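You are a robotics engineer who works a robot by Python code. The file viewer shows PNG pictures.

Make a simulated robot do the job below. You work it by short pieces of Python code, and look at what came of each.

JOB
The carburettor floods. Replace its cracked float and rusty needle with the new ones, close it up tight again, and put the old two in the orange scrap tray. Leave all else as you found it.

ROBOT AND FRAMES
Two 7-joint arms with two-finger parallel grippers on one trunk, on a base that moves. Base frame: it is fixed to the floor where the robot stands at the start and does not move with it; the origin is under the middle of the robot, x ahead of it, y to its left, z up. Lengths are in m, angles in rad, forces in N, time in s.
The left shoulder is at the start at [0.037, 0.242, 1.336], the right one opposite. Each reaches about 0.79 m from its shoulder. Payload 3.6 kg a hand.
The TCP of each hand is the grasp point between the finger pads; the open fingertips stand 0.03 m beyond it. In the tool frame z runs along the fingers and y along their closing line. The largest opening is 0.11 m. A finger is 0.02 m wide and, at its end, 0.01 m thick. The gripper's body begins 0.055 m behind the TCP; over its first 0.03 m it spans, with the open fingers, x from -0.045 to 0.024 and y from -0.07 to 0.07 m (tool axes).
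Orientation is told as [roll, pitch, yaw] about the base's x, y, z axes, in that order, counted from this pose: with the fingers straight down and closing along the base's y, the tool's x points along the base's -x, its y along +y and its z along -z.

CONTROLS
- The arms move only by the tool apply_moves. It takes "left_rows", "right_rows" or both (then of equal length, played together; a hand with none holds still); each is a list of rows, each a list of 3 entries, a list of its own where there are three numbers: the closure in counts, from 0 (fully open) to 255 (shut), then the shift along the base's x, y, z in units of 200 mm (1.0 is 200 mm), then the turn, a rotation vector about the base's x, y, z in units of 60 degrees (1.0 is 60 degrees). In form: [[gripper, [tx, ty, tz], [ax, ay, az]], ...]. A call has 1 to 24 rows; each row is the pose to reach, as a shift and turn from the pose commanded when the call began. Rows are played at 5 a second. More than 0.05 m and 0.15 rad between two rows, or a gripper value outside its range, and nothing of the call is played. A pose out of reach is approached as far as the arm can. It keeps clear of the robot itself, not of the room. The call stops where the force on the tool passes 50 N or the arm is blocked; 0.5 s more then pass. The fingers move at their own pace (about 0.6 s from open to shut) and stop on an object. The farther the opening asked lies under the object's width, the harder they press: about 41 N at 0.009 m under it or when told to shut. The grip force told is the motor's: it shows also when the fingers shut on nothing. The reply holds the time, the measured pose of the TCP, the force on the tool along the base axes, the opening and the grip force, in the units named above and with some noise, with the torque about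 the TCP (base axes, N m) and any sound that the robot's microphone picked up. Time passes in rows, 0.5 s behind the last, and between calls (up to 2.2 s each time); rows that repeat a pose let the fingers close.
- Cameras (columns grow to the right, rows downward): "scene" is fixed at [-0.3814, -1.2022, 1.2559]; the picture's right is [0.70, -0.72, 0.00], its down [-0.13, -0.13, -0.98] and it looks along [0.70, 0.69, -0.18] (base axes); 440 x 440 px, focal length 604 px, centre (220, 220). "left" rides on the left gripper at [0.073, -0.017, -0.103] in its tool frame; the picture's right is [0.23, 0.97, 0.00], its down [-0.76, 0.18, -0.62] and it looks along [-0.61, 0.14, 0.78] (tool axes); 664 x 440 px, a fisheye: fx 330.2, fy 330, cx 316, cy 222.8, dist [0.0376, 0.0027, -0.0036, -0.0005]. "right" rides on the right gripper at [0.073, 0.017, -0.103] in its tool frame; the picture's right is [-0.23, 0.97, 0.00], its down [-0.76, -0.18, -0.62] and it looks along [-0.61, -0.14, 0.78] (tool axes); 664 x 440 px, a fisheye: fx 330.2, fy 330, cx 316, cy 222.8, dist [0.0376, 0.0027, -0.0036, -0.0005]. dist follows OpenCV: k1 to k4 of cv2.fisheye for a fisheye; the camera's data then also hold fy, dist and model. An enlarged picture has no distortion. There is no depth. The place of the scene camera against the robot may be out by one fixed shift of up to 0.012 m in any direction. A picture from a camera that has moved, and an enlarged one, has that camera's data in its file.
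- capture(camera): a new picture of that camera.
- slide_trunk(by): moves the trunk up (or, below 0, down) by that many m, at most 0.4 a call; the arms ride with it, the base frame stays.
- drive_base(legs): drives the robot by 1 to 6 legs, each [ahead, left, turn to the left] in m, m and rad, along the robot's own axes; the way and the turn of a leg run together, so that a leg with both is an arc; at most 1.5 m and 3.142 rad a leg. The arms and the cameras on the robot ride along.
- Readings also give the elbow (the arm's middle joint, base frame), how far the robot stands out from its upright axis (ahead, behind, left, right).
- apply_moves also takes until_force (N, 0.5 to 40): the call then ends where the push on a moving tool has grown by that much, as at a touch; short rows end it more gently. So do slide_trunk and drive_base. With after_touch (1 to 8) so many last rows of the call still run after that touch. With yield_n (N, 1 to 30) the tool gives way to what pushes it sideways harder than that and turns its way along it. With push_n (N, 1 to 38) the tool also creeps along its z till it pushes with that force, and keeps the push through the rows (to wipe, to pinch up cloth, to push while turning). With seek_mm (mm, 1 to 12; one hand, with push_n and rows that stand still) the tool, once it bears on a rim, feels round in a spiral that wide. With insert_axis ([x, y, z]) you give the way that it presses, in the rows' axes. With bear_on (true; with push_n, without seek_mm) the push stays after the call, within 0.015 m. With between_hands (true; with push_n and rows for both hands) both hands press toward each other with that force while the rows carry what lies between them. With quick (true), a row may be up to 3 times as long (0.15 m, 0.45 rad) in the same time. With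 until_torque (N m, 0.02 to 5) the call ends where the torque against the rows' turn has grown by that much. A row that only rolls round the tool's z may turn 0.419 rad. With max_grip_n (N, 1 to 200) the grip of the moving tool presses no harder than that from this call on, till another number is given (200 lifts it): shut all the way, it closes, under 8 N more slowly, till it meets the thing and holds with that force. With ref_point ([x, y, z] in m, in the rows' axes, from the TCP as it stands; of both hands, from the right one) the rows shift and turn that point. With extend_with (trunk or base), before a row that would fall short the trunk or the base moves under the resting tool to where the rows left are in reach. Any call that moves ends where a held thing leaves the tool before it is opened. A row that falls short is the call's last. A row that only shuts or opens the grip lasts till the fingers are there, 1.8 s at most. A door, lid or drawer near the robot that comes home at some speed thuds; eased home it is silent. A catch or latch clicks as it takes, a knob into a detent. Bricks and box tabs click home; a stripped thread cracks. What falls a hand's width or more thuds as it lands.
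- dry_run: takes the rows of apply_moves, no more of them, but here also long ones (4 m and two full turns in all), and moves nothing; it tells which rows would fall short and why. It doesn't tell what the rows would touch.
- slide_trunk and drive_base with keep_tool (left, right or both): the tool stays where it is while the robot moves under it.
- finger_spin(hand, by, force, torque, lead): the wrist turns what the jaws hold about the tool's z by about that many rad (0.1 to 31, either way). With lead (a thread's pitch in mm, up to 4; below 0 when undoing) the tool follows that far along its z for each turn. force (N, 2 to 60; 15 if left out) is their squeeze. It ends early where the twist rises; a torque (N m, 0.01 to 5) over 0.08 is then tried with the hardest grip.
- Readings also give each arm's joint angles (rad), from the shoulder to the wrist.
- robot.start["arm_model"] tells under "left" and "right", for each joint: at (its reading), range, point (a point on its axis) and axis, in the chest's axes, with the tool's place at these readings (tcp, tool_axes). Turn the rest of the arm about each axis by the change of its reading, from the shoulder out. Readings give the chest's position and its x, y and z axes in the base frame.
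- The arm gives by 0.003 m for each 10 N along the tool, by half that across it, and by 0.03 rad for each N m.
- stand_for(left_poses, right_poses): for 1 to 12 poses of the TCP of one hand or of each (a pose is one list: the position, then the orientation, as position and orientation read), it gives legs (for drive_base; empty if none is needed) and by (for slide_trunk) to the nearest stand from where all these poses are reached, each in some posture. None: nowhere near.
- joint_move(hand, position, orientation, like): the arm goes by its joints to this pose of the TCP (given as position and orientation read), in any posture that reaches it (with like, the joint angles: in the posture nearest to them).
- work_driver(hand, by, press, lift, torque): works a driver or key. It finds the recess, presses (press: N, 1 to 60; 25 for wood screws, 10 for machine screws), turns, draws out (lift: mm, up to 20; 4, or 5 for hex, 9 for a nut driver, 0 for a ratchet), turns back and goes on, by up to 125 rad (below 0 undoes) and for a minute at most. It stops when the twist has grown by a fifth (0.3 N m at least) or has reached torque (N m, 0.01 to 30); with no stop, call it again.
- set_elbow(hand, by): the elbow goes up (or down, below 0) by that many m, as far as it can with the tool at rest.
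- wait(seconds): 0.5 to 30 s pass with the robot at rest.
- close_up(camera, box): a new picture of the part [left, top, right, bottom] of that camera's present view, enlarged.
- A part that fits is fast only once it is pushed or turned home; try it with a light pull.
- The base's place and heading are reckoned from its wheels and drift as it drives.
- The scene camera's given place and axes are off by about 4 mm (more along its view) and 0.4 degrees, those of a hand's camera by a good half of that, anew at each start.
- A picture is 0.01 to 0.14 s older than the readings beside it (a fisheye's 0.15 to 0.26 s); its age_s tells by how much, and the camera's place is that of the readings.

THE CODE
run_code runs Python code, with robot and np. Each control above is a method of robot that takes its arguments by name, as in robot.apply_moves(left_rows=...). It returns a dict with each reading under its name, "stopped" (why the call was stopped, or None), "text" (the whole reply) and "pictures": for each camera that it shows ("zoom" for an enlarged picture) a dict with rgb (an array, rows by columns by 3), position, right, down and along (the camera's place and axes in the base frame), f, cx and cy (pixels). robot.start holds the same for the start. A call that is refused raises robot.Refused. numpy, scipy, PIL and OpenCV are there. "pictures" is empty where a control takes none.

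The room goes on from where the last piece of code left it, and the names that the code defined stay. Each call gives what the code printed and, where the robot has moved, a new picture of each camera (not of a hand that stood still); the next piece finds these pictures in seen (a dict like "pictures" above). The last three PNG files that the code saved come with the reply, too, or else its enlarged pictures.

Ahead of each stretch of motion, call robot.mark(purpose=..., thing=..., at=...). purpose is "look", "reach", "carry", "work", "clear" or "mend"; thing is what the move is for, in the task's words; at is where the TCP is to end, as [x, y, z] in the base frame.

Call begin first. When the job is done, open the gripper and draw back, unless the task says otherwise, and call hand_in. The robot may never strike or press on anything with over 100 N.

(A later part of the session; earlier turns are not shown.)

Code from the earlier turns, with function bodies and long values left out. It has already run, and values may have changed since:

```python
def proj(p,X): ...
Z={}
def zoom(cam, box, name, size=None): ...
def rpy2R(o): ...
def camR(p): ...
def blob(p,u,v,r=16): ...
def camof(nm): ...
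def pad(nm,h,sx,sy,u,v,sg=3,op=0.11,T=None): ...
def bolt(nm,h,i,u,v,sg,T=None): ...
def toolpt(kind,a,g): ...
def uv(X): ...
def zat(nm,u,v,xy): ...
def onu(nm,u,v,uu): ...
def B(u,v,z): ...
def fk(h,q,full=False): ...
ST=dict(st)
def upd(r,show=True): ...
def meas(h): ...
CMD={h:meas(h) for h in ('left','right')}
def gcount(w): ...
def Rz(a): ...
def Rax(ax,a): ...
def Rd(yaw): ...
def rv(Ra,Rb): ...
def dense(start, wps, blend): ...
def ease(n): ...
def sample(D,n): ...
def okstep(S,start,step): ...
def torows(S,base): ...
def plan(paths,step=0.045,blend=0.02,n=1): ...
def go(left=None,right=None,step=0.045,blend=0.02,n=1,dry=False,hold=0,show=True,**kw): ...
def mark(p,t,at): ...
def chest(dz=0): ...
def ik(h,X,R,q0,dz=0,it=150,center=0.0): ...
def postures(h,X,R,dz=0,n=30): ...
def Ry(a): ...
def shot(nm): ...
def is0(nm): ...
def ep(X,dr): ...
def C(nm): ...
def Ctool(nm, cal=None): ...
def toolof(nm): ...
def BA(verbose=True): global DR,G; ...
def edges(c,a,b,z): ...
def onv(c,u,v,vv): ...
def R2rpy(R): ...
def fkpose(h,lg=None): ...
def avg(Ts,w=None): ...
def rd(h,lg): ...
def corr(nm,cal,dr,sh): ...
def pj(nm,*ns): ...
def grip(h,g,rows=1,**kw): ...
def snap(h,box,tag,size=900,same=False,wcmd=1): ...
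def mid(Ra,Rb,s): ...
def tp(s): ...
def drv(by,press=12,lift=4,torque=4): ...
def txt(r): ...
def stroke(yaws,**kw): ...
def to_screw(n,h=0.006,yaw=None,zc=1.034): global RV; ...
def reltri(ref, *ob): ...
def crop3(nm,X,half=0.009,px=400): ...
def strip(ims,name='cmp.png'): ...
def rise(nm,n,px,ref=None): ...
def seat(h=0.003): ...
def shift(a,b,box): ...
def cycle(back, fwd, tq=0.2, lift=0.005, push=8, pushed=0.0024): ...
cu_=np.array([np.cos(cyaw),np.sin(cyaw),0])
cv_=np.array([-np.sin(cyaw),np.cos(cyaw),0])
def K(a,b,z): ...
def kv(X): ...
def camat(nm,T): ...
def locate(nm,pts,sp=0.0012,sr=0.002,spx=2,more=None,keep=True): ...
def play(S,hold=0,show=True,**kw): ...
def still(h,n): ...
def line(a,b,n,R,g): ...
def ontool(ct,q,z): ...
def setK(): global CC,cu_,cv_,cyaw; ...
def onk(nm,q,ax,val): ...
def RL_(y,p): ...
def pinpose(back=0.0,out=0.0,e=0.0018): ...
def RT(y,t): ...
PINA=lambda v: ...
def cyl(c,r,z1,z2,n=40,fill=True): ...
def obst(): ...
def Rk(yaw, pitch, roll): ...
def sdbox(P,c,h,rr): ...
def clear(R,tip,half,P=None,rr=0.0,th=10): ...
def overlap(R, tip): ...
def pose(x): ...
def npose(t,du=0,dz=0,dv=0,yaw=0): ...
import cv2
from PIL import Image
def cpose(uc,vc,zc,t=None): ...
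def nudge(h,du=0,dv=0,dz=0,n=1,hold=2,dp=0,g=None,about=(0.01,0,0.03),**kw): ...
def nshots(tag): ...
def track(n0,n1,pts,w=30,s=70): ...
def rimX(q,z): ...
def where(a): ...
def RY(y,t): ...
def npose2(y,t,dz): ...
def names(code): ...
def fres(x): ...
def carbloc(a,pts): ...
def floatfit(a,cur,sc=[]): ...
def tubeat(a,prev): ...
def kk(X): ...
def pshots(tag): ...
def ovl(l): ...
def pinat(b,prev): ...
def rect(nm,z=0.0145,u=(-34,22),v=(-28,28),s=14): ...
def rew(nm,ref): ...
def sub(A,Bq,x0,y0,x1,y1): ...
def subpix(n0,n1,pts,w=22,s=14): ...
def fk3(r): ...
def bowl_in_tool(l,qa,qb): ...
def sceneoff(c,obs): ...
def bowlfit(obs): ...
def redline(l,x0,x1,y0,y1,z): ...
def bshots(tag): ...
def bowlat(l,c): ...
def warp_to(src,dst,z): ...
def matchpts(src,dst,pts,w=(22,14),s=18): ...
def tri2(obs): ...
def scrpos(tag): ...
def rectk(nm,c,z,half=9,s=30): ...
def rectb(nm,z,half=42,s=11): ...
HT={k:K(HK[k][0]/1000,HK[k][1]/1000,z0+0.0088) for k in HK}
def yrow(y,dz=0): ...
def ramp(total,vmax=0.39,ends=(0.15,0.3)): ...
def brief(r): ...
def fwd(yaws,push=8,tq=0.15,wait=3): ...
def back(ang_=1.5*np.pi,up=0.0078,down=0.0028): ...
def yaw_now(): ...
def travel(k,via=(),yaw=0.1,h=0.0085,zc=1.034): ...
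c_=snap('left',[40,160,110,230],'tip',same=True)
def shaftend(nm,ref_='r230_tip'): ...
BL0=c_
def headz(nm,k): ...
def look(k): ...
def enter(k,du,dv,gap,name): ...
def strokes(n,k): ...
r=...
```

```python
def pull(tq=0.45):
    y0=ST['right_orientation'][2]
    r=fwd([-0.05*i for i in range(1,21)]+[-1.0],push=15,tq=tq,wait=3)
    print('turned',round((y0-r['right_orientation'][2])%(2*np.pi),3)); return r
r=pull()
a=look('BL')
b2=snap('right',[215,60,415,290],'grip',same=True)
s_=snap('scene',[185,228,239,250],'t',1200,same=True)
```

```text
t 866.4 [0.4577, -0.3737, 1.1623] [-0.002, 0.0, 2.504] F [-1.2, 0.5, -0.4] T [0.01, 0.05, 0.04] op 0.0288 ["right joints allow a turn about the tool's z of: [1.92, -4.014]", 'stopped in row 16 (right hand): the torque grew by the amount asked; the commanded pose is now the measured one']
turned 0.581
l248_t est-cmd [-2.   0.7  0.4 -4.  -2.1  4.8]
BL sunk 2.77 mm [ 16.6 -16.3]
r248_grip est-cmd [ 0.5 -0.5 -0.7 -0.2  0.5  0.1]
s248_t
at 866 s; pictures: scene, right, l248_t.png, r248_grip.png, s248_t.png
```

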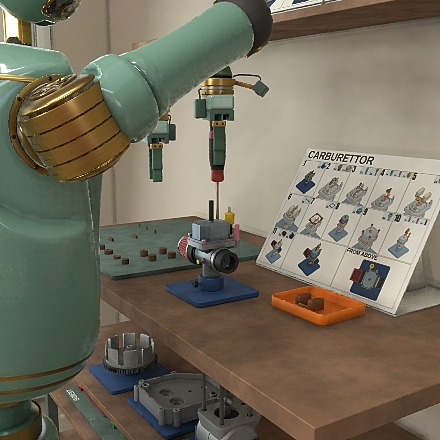

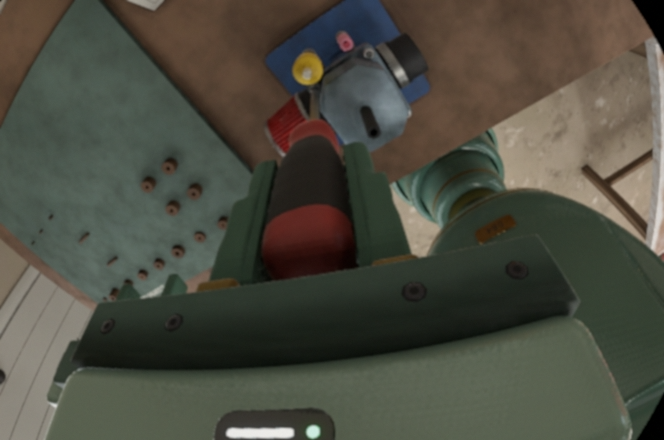

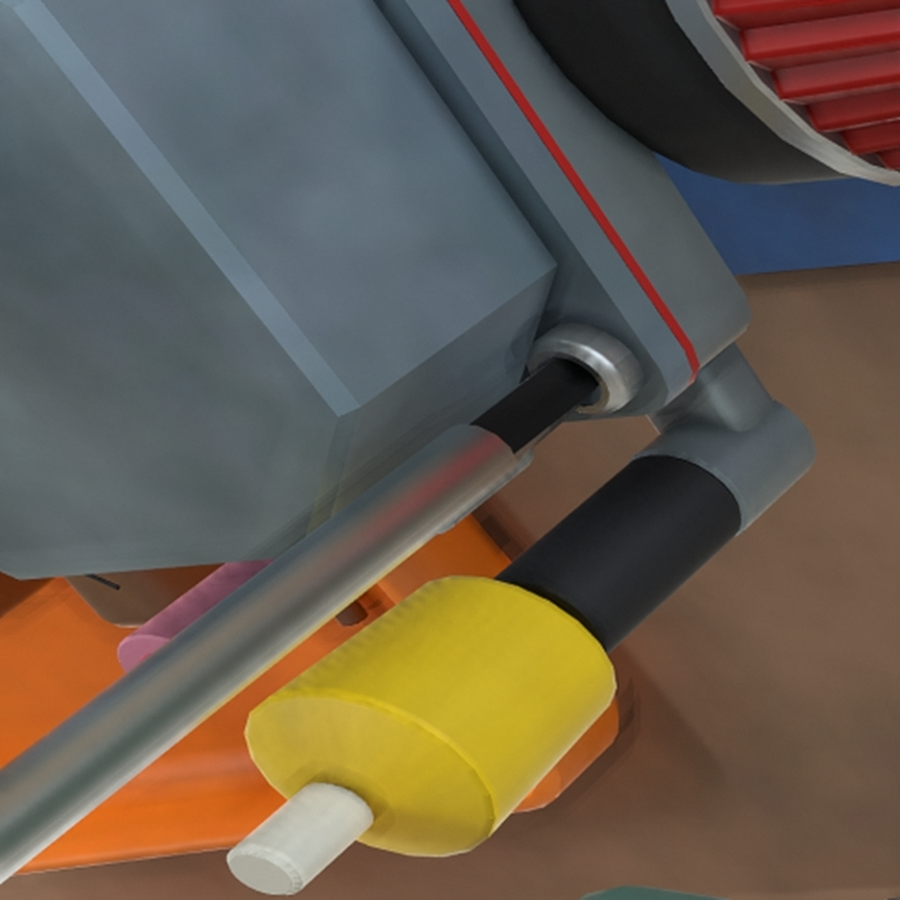

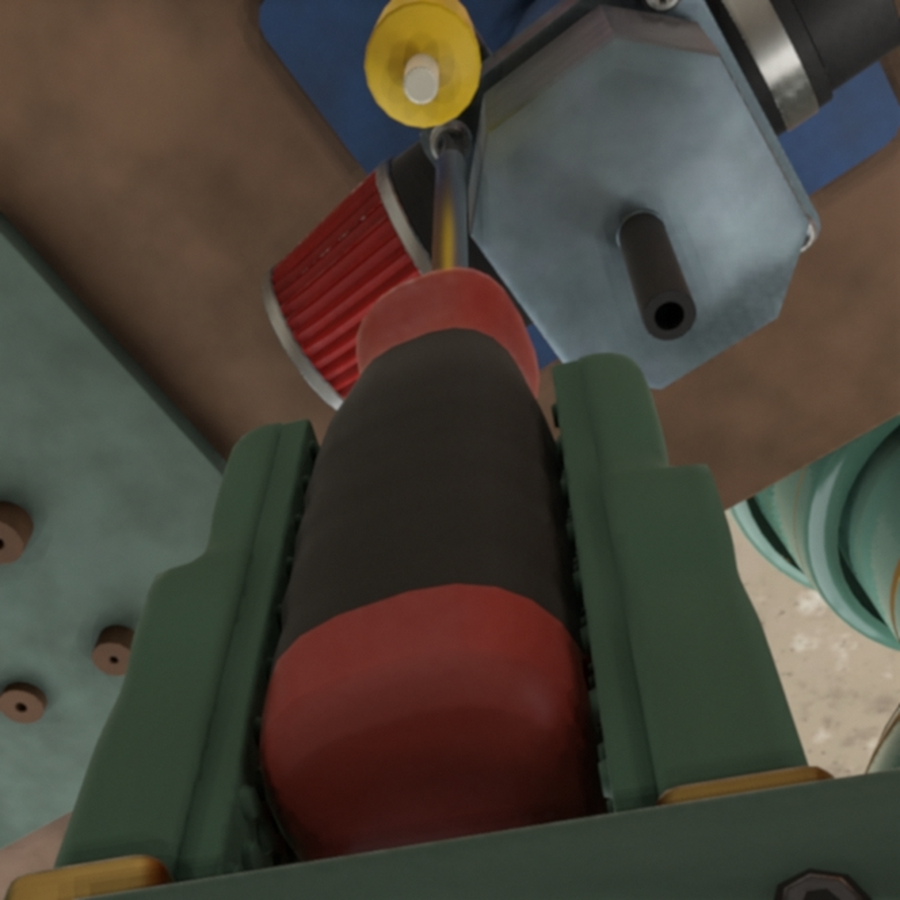

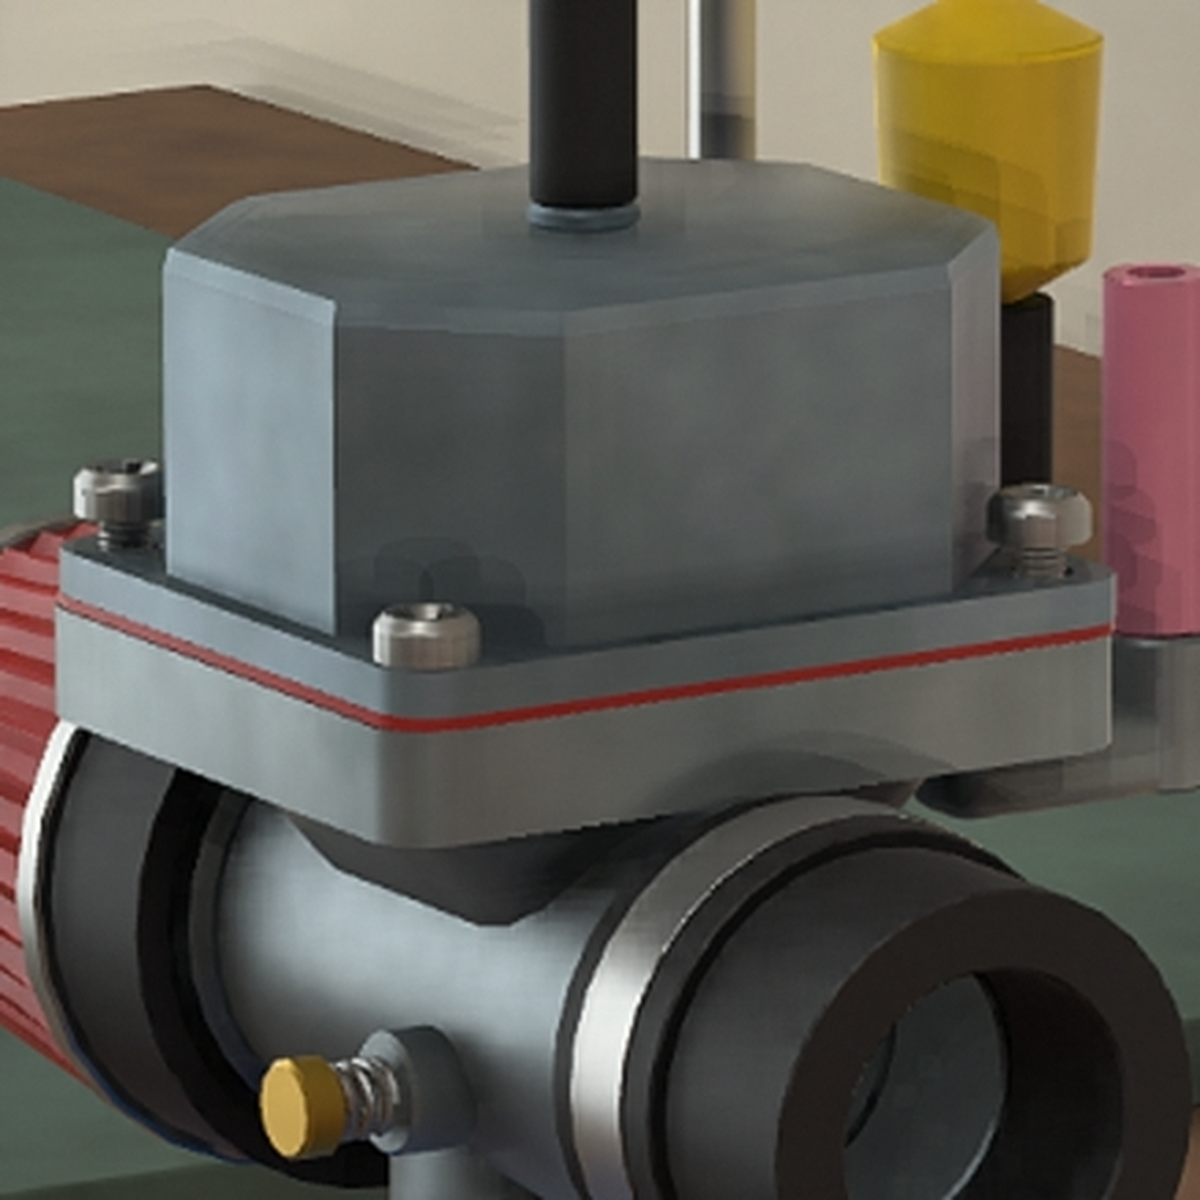

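```python
TIP=np.array([0.0008,-0.0002,0.168])
r=travel('FL',via=[])
ref=HT['FL']+[0,0,0.0032]
b=snap('right',[285,55,345,115],'tip'); print(proj(C(b),ref),proj(Ctool(b),TIP),proj(Ctool(b),TIP-[0,0,0.0156]))
c_=snap('left',[15,95,85,165],'tip',same=True); print(proj(C(c_),ref),proj(C(c_),ref+[0,0,0.0053]),proj(C(c_),ref+[0,0,0.021]))
a=snap('scene',[185,228,239,250],'tip',1200,same=True); print(proj(C(a),ref),proj(C(a),ref+[0,0,0.021]))
```

```text
[[31, 27, 14], [31, 27, 24], [31, 27, 34], [30, 27, 43], [21, 27, 46], [11, 27, 46], [1, 26, 46], [-9, 26, 46], [-18, 26, 46], [-28, 26, 45], [-31, 26, 36], [-31, 26, 26], [-31, 26, 20], [-31, 26, 17]]
rows 15 t 869.5 stopped None []
  right [0.4009, -0.3614, 1.171] [0.001, 0.003, 0.098] F [-0.5, -0.1, -0.2] T [0.0, -0.02, 0.01] op 0.0288 g 39.4 err mm [ 1.7 -1.5 -2.3]
r249_tip est-cmd [ 1.8 -0.7 -2.1  1.2  2.6 -2. ]
[449.9319 473.219 ] [447.0417 499.9312] [445.9989 561.6844]
l249_tip est-cmd [-1.7  0.5  0.1 -4.1 -1.4  4.6]
[508.5745 431.1382] [468.3524 446.9195] [338.8873 497.7154]
s249_tip
[124.6575 470.4088] [122.0738 235.7364]
at 870 s; pictures: scene, right, r249_tip.png, l249_tip.png, s249_tip.png
```

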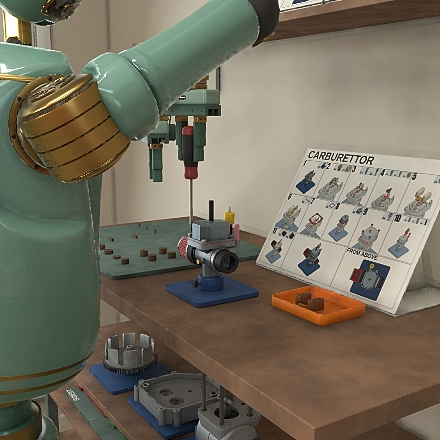

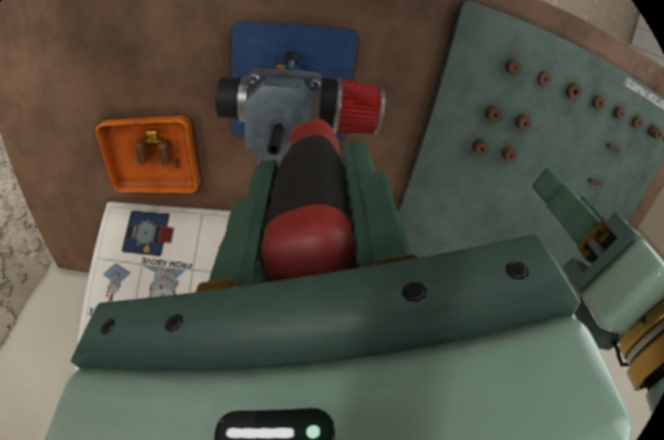

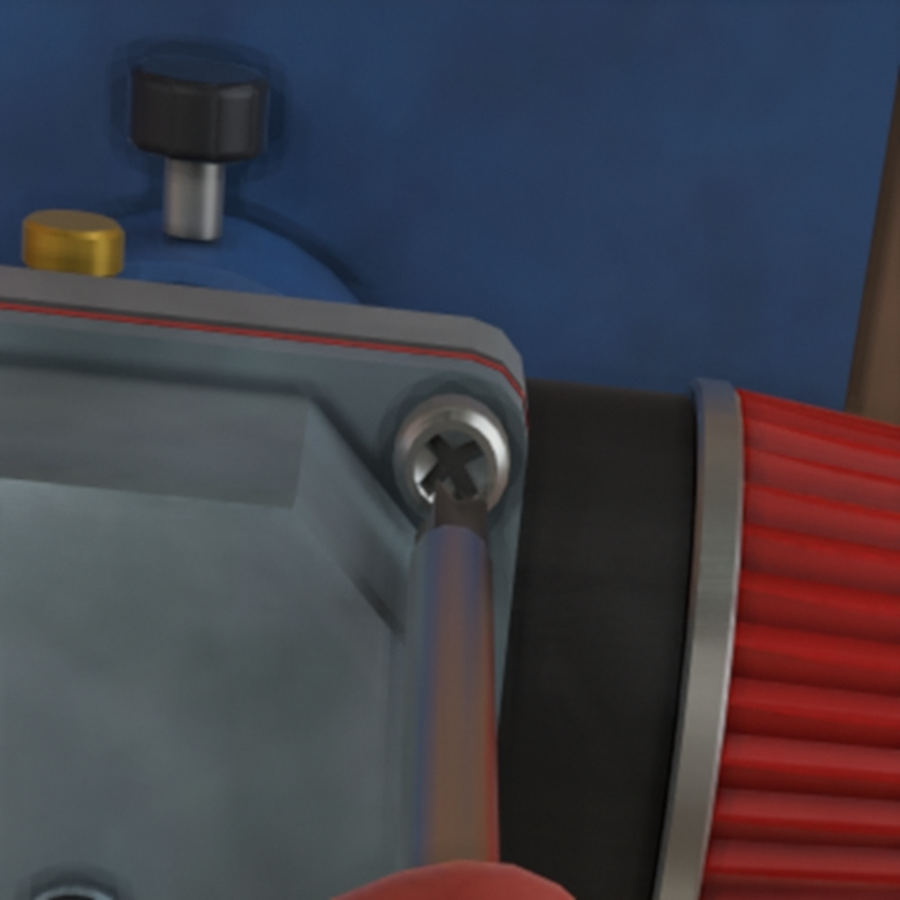

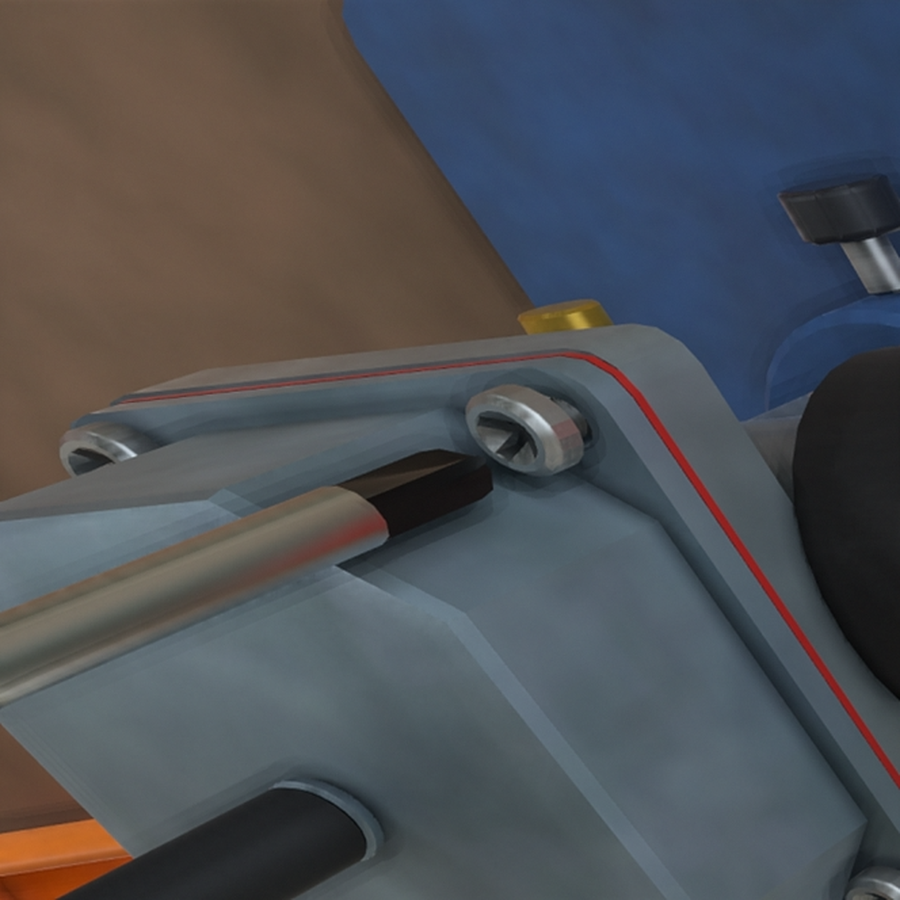

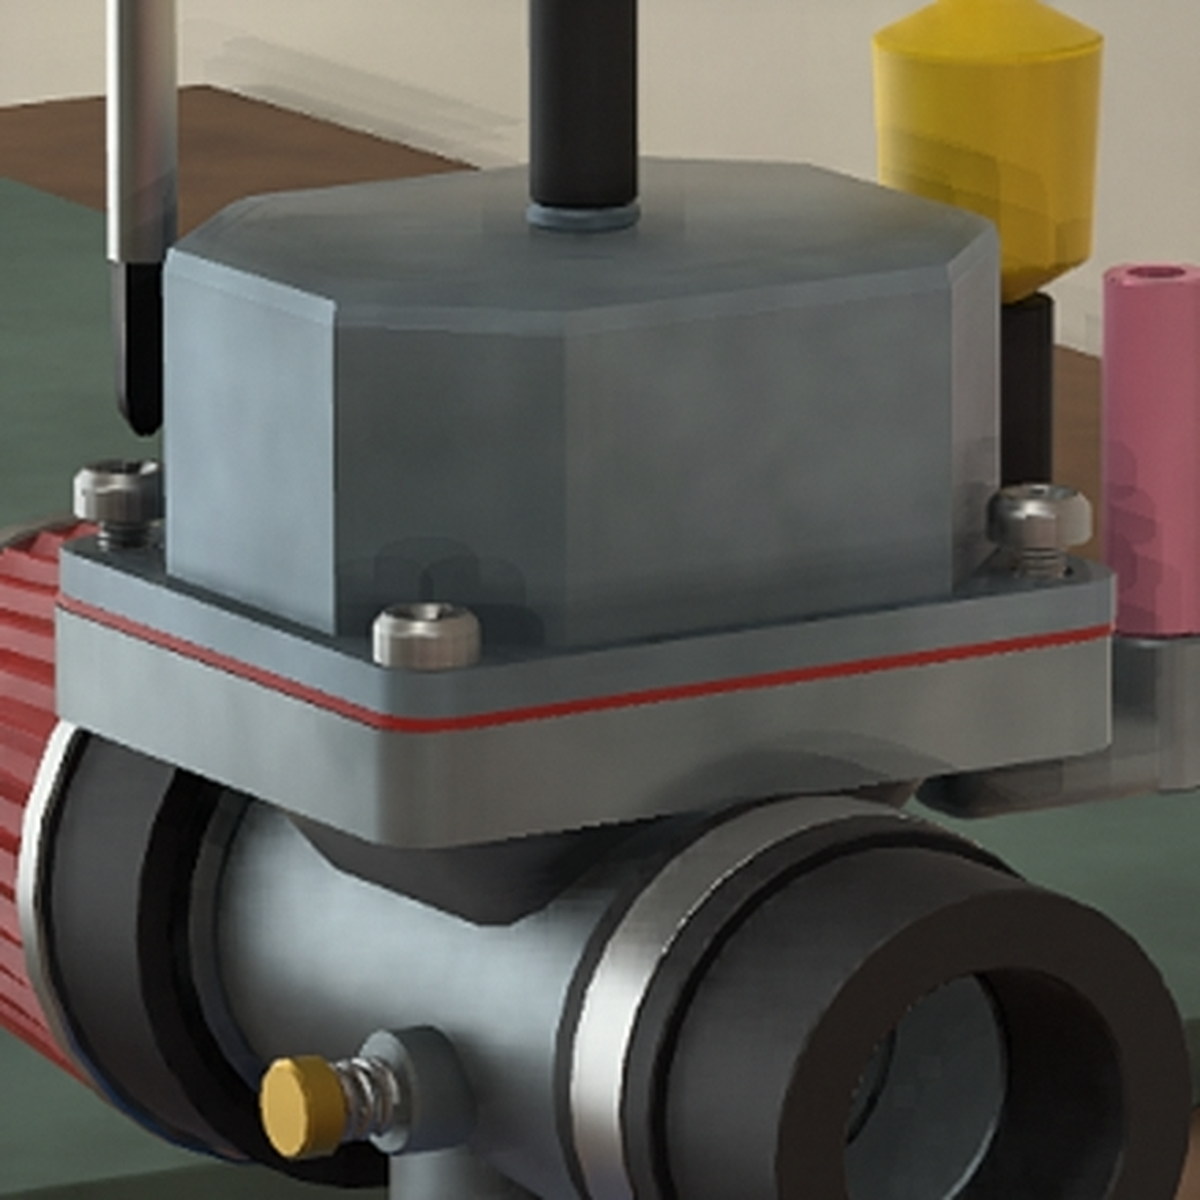

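```python
Xt,e=reltri(ref,(c_,(507,437),(487,471)),(a,(125,468),(143,436)),(b,(452,468),(451,492))); o=kk(Xt)-kk(ref); print(o,e)
Xb,e=reltri(ref,(c_,(507,437),(355,519)),(a,(125,468),(142,260)),(b,(452,468),(452,556))); print(kk(Xb)-kk(ref),e)
r=enter('FL',-o[0]*0.9,-o[1]*0.9,o[2],'front left')
a=look('FL')
b=snap('right',[285,55,345,115],'tip',same=True)
```

```text
[ 1.61 -0.45  3.22] [0.001, 0.0004, 0.0008]
[ 1.52 -0.46 19.08] [0.0009, 0.0006, 0.0008]
  t 874.8 [0.3988, -0.359, 1.1661] [0.003, 0.005, 1.183] F [-0.5, -0.2, 6.7] T [-0.06, 0.07, 0.0] op 0.0288 ["right joints allow a turn about the tool's z of: [0.349, -5.585]"]
s250_t
FL sunk 0.53 mm dx 0 0.95
r250_tip est-cmd [-0.2 -0.3 -0.8  0.2  0.  -0. ]
at 875 s; pictures: scene, right, s250_t.png, r250_tip.png
```

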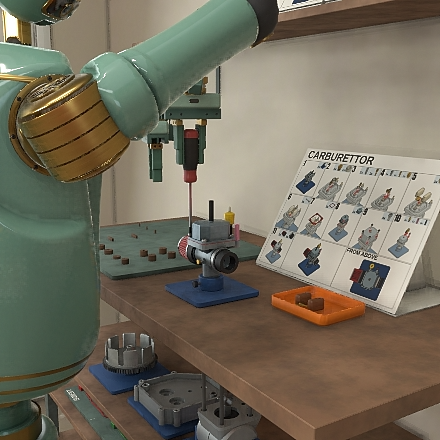

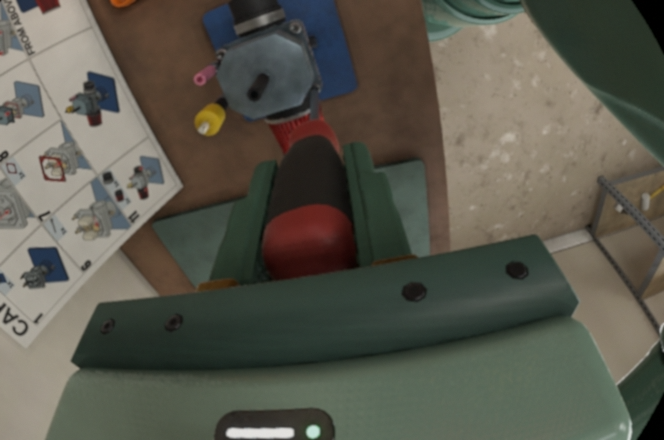

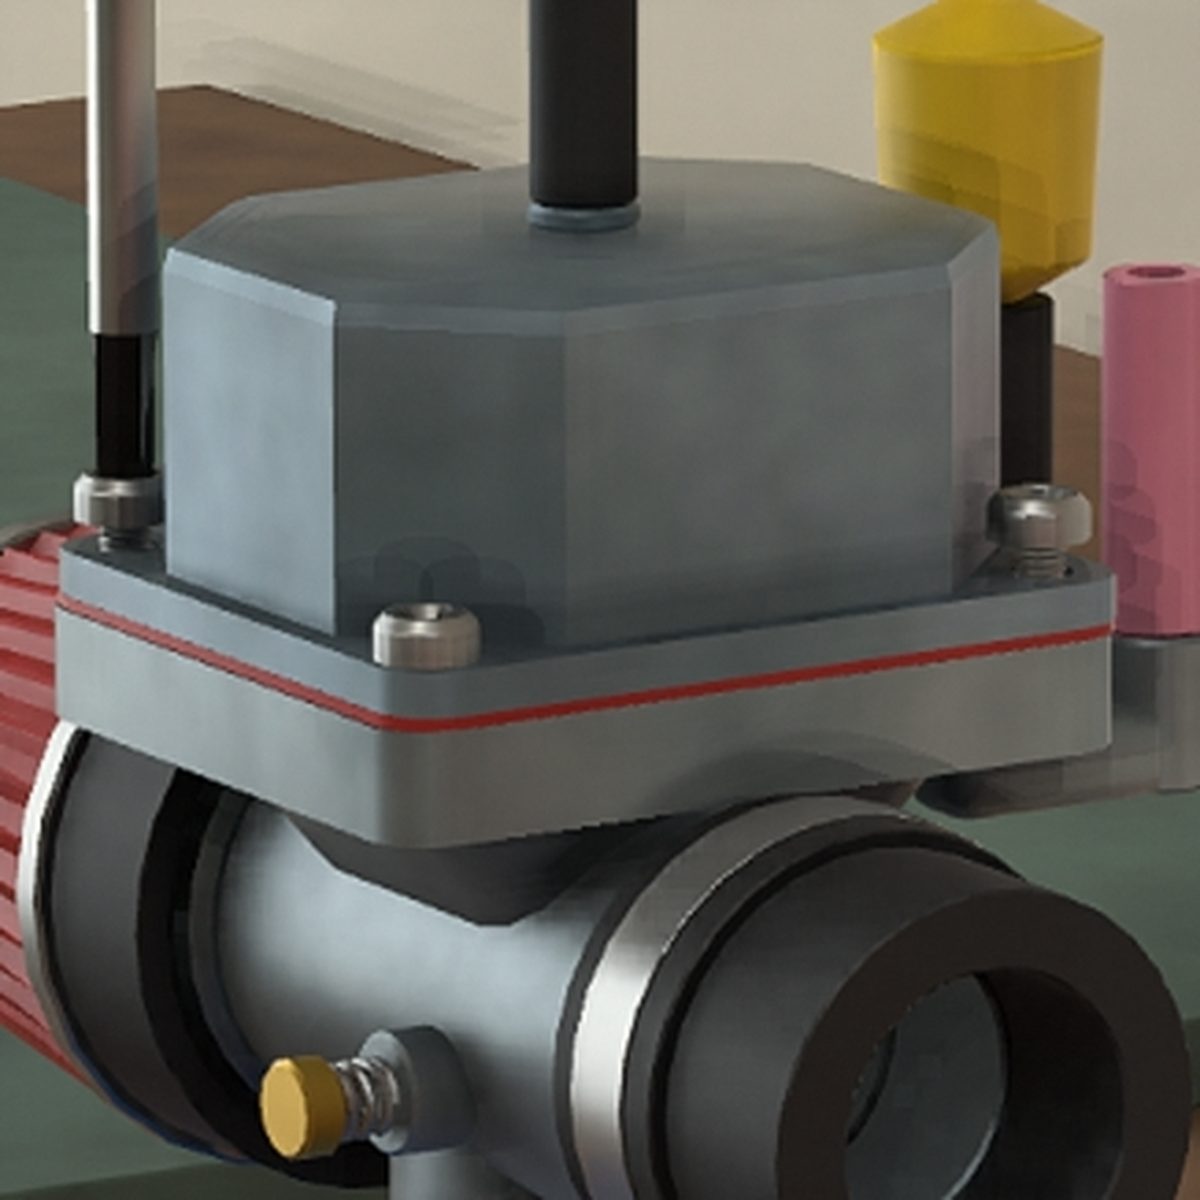

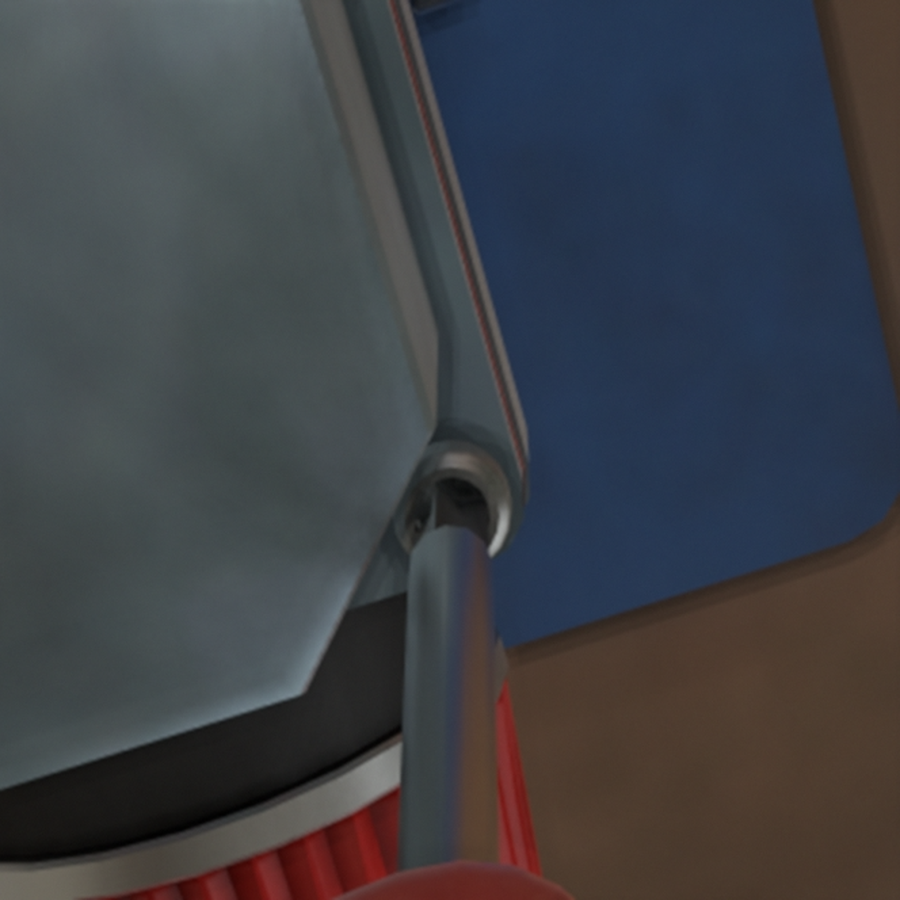

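```python
r,a=strokes(4,'FL')
def last(k):
    r=back()
    ys=list(-np.cumsum([0.15,0.25,0.3,0.3,0.25,0.25]+[0.19]*17))
    r=fwd(ys,push=12,tq=0.2,wait=1)
    return r,look(k)
if not r['stopped']: r,a=last('FL')
```

```text
t 878.7 [0.3988, -0.3588, 1.1665] [-0.003, 0.003, -0.387] F [-1.0, -1.0, -0.6] T [-0.07, 0.1, -0.03] op 0.0288 ["right joints allow a turn about the tool's z of: [5.061, -0.873]"]
  t 882.1 [0.399, -0.3609, 1.1636] [0.001, -0.001, 1.18] F [-0.8, -1.0, 8.7] T [-0.1, 0.18, 0.02] op 0.0288 ["right joints allow a turn about the tool's z of: [0.349, -5.585]"]
s251_t
FL sunk 1.06 mm dx 0 0.95
  t 886.0 [0.3992, -0.3581, 1.1643] [-0.004, -0.001, -0.39] F [-0.6, -0.1, 1.7] T [-0.09, 0.07, -0.01] op 0.0288 ["right joints allow a turn about the tool's z of: [5.061, -0.873]"]
  t 889.4 [0.3992, -0.3592, 1.1634] [-0.001, 0.002, 1.187] F [0.2, -0.1, 7.6] T [-0.06, 0.08, 0.04] op 0.0288 ["right joints allow a turn about the tool's z of: [0.349, -5.585]"]
s252_t
FL sunk 1.68 mm dx 0 0.96
  t 893.4 [0.3997, -0.3592, 1.1634] [-0.004, -0.001, -0.39] F [-1.0, 0.3, 0.3] T [-0.01, 0.14, -0.01] op 0.0288 ["right joints allow a turn about the tool's z of: [5.061, -0.873]"]
  t 896.9 [0.3998, -0.3582, 1.1639] [-0.003, 0.003, 1.181] F [-0.5, -1.2, 4.6] T [-0.1, 0.1, 0.02] op 0.0288 ["right joints allow a turn about the tool's z of: [0.349, -5.585]"]
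s253_t
FL sunk 2.30 mm dx 0 0.94
  t 901.1 [0.3997, -0.3582, 1.1639] [-0.004, 0.0, -0.39] F [0.3, -0.7, 0.9] T [-0.1, -0.06, 0.01] op 0.0288 ["right joints allow a turn about the tool's z of: [5.061, -0.873]"]
  t 904.6 [0.3995, -0.3581, 1.1625] [-0.003, 0.009, 1.186] F [-0.3, -0.7, 5.9] T [-0.25, 0.02, 0.01] op 0.0288 ["right joints allow a turn about the tool's z of: [0.349, -5.585]"]
s254_t
FL sunk 2.83 mm dx 0 0.95
  t 908.4 [0.3996, -0.3602, 1.1625] [-0.007, 0.002, -0.393] F [-0.6, -0.1, 0.7] T [-0.05, 0.03, -0.03] op 0.0288 ["right joints allow a turn about the tool's z of: [5.061, -0.873]"]
  t 912.1 [0.3995, -0.3607, 1.1622] [0.004, -0.001, 2.902] F [-0.3, -0.2, 0.4] T [-0.04, 0.03, -0.01] op 0.0288 ["right joints allow a turn about the tool's z of: [2.094, -3.84]", 'stopped in row 16 (right hand): the torque grew by the amount asked; the commanded pose is now the measured one']
s255_t
FL sunk 3.10 mm dx 0 0.95
at 912 s; pictures: scene, right, s253_t.png, s254_t.png, s255_t.png
```

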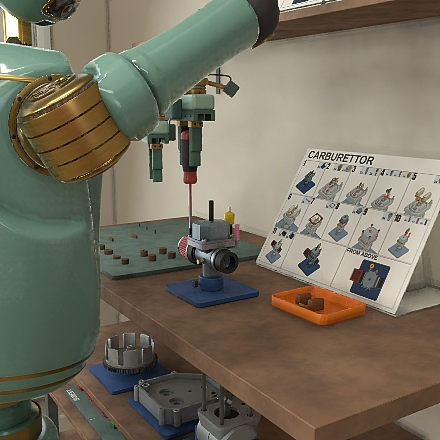

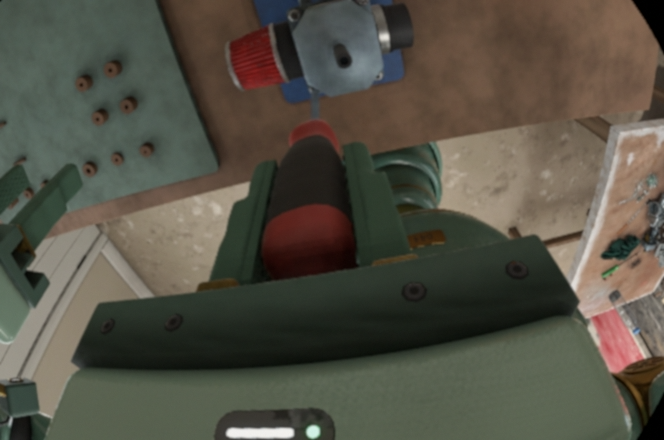

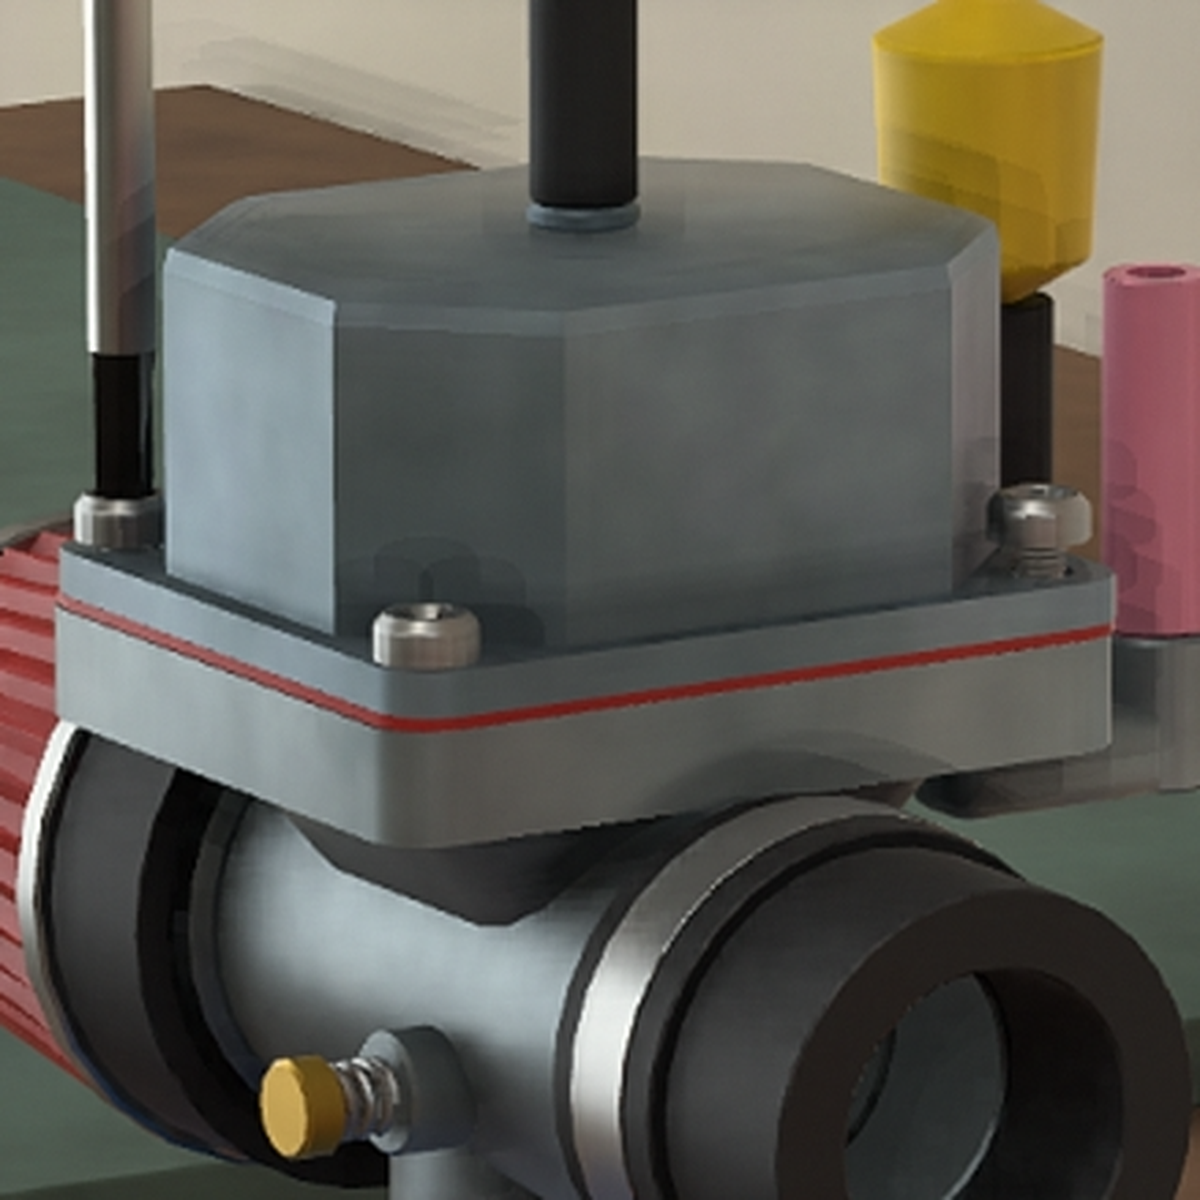

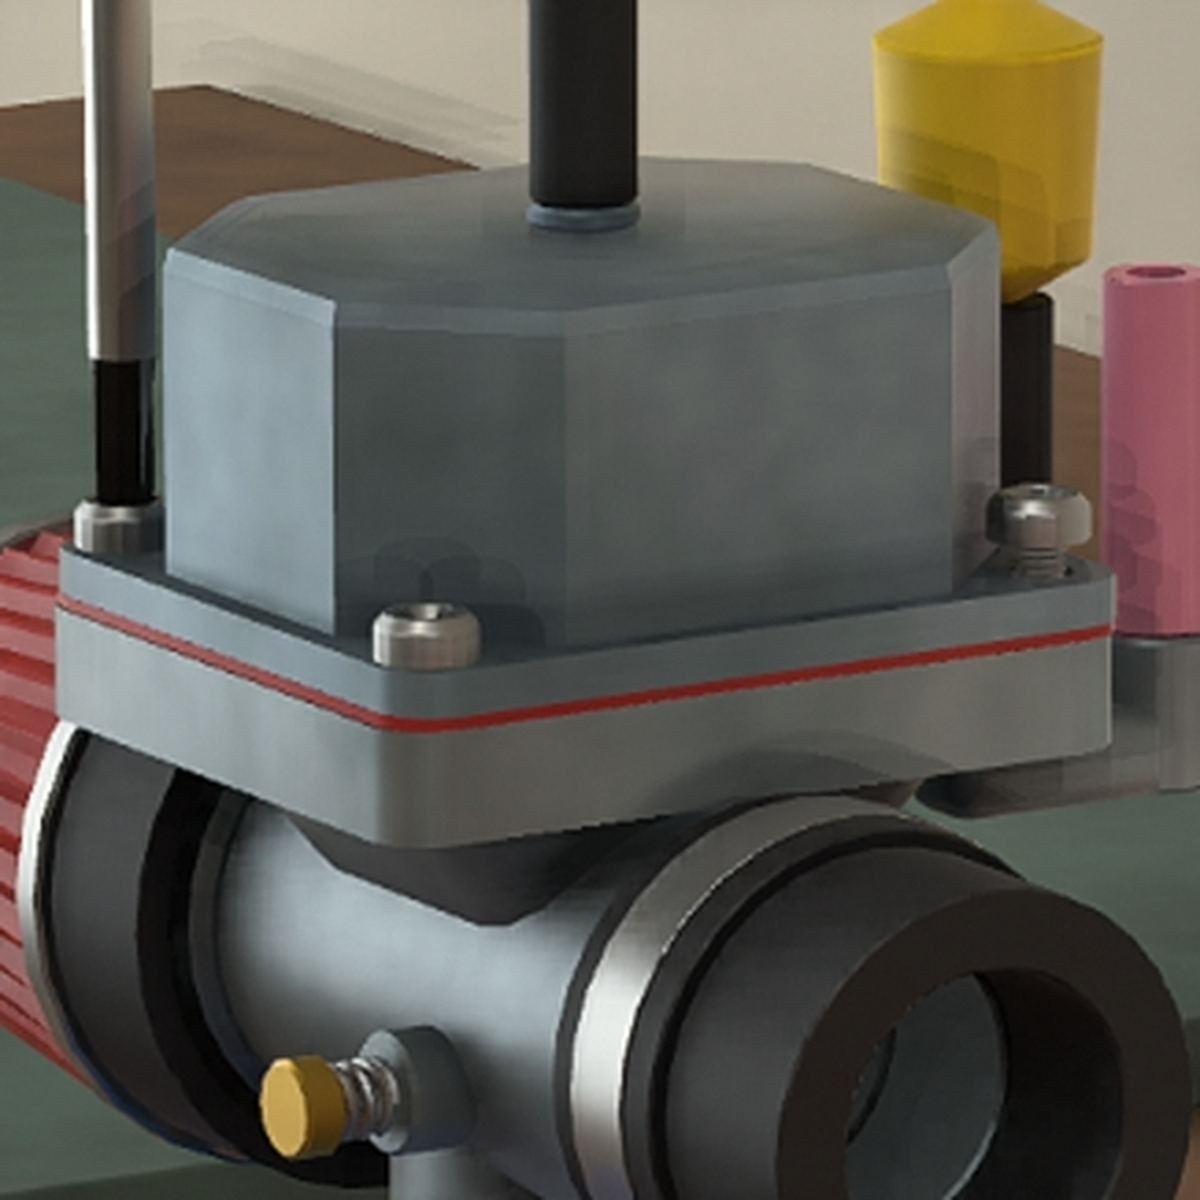

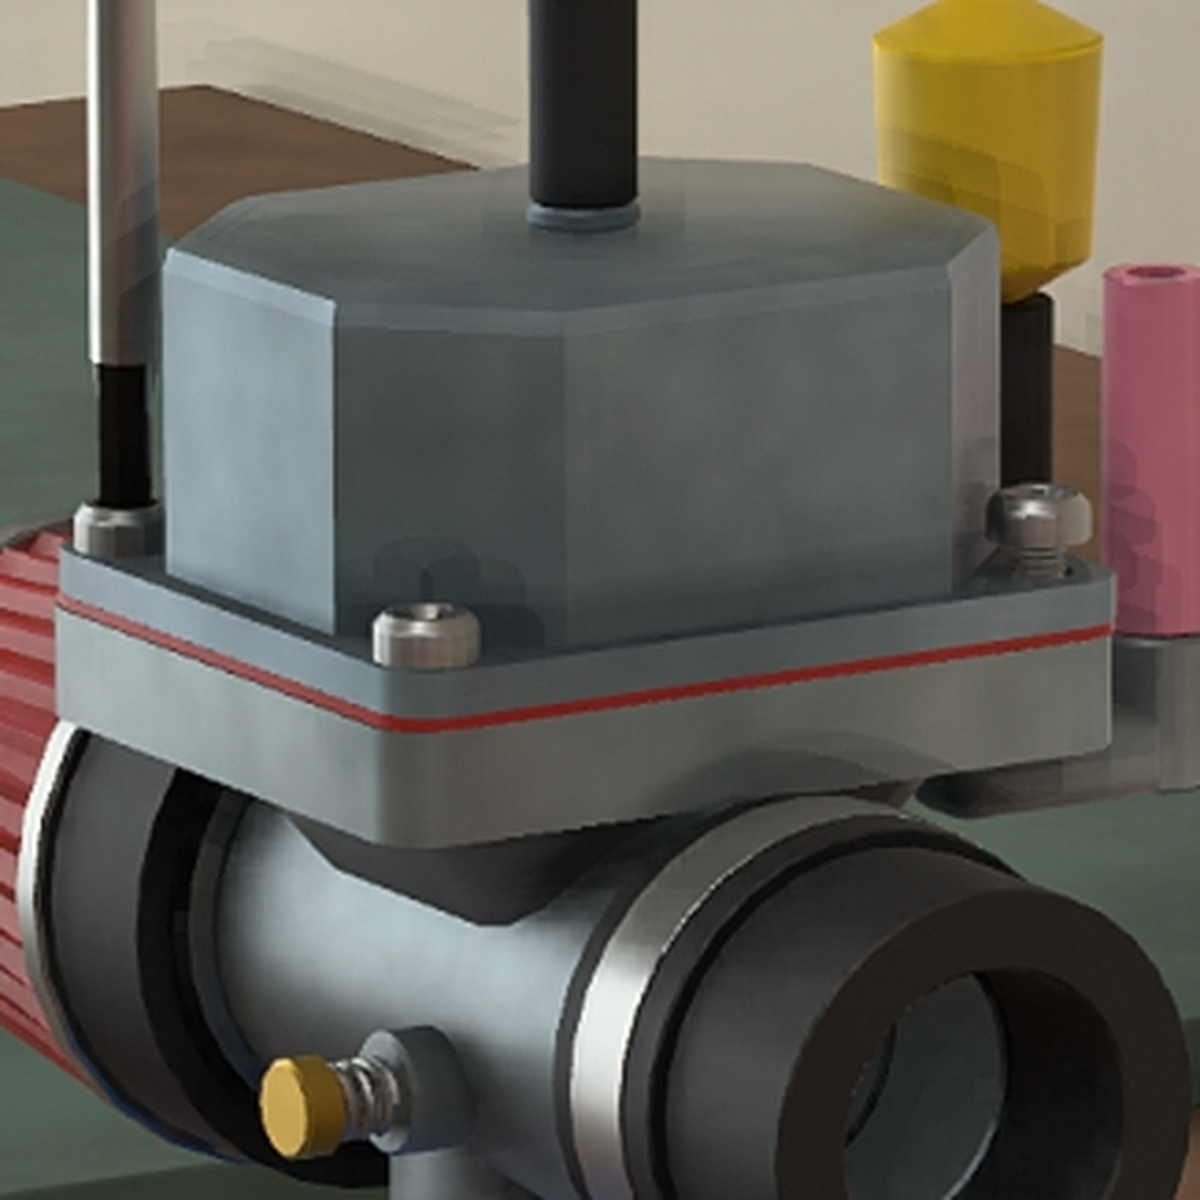

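```python
r=pull()
a=look('FL')
if r['stopped'] and r['right_opening']<0.0297:
    r=travel('BR',via=[(-17,-18)])
    ref=HT['BR']+[0,0,0.0032]
    b=snap('right',[285,55,345,115],'tip'); print(proj(C(b),ref),proj(Ctool(b),TIP),proj(Ctool(b),TIP-[0,0,0.0156]))
    a=snap('scene',[185,228,239,250],'tip',1200,same=True); print(proj(C(a),ref),proj(C(a),ref+[0,0,0.021]))
    c_=snap('left',[0,140,70,210],'tip',same=True); print(proj(C(c_),ref),proj(C(c_),ref+[0,0,0.0053]),proj(C(c_),ref+[0,0,0.06]))
```

```text
t 918.1 [0.3981, -0.3586, 1.1618] [0.0, 0.004, 2.432] F [0.1, -0.2, 0.4] T [0.04, 0.03, 0.02] op 0.0288 ["right joints allow a turn about the tool's z of: [1.571, -4.363]", 'stopped in row 14 (right hand): the torque grew by the amount asked; the commanded pose is now the measured one']
turned 0.47
s256_t
FL sunk 3.19 mm dx 1 0.97
[[-30, 26, 14], [-30, 26, 27], [-30, 26, 39], [-28, 18, 47], [-24, 6, 47], [-21, -6, 48], [-15, -17, 49], [-2, -20, 48], [10, -23, 47], [23, -25, 47], [31, -26, 39], [31, -26, 26], [31, -26, 20], [31, -26, 17]]
rows 15 t 921.6 stopped None []
  right [0.4476, -0.4256, 1.1722] [-0.003, 0.0, 0.098] F [-0.1, -0.1, -0.4] T [0.03, 0.04, -0.01] op 0.0288 g 39.5 err mm [ 0.3 -0.6 -1.1]
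r257_tip est-cmd [ 0.2 -0.2 -0.7 -3.2 -0.1 -3.9]
[456.6043 479.3689] [447.0417 499.9312] [445.9989 561.6844]
s257_tip
[1039.7073  495.348 ] [1040.1837  258.5686]
l257_tip est-cmd [-1.7  0.2 -0.  -4.2 -1.4  4.6]
[615.6009 614.6877] [581.865 636.661] [152.4434 916.3576]
at 922 s; pictures: scene, right, r257_tip.png, s257_tip.png, l257_tip.png
```

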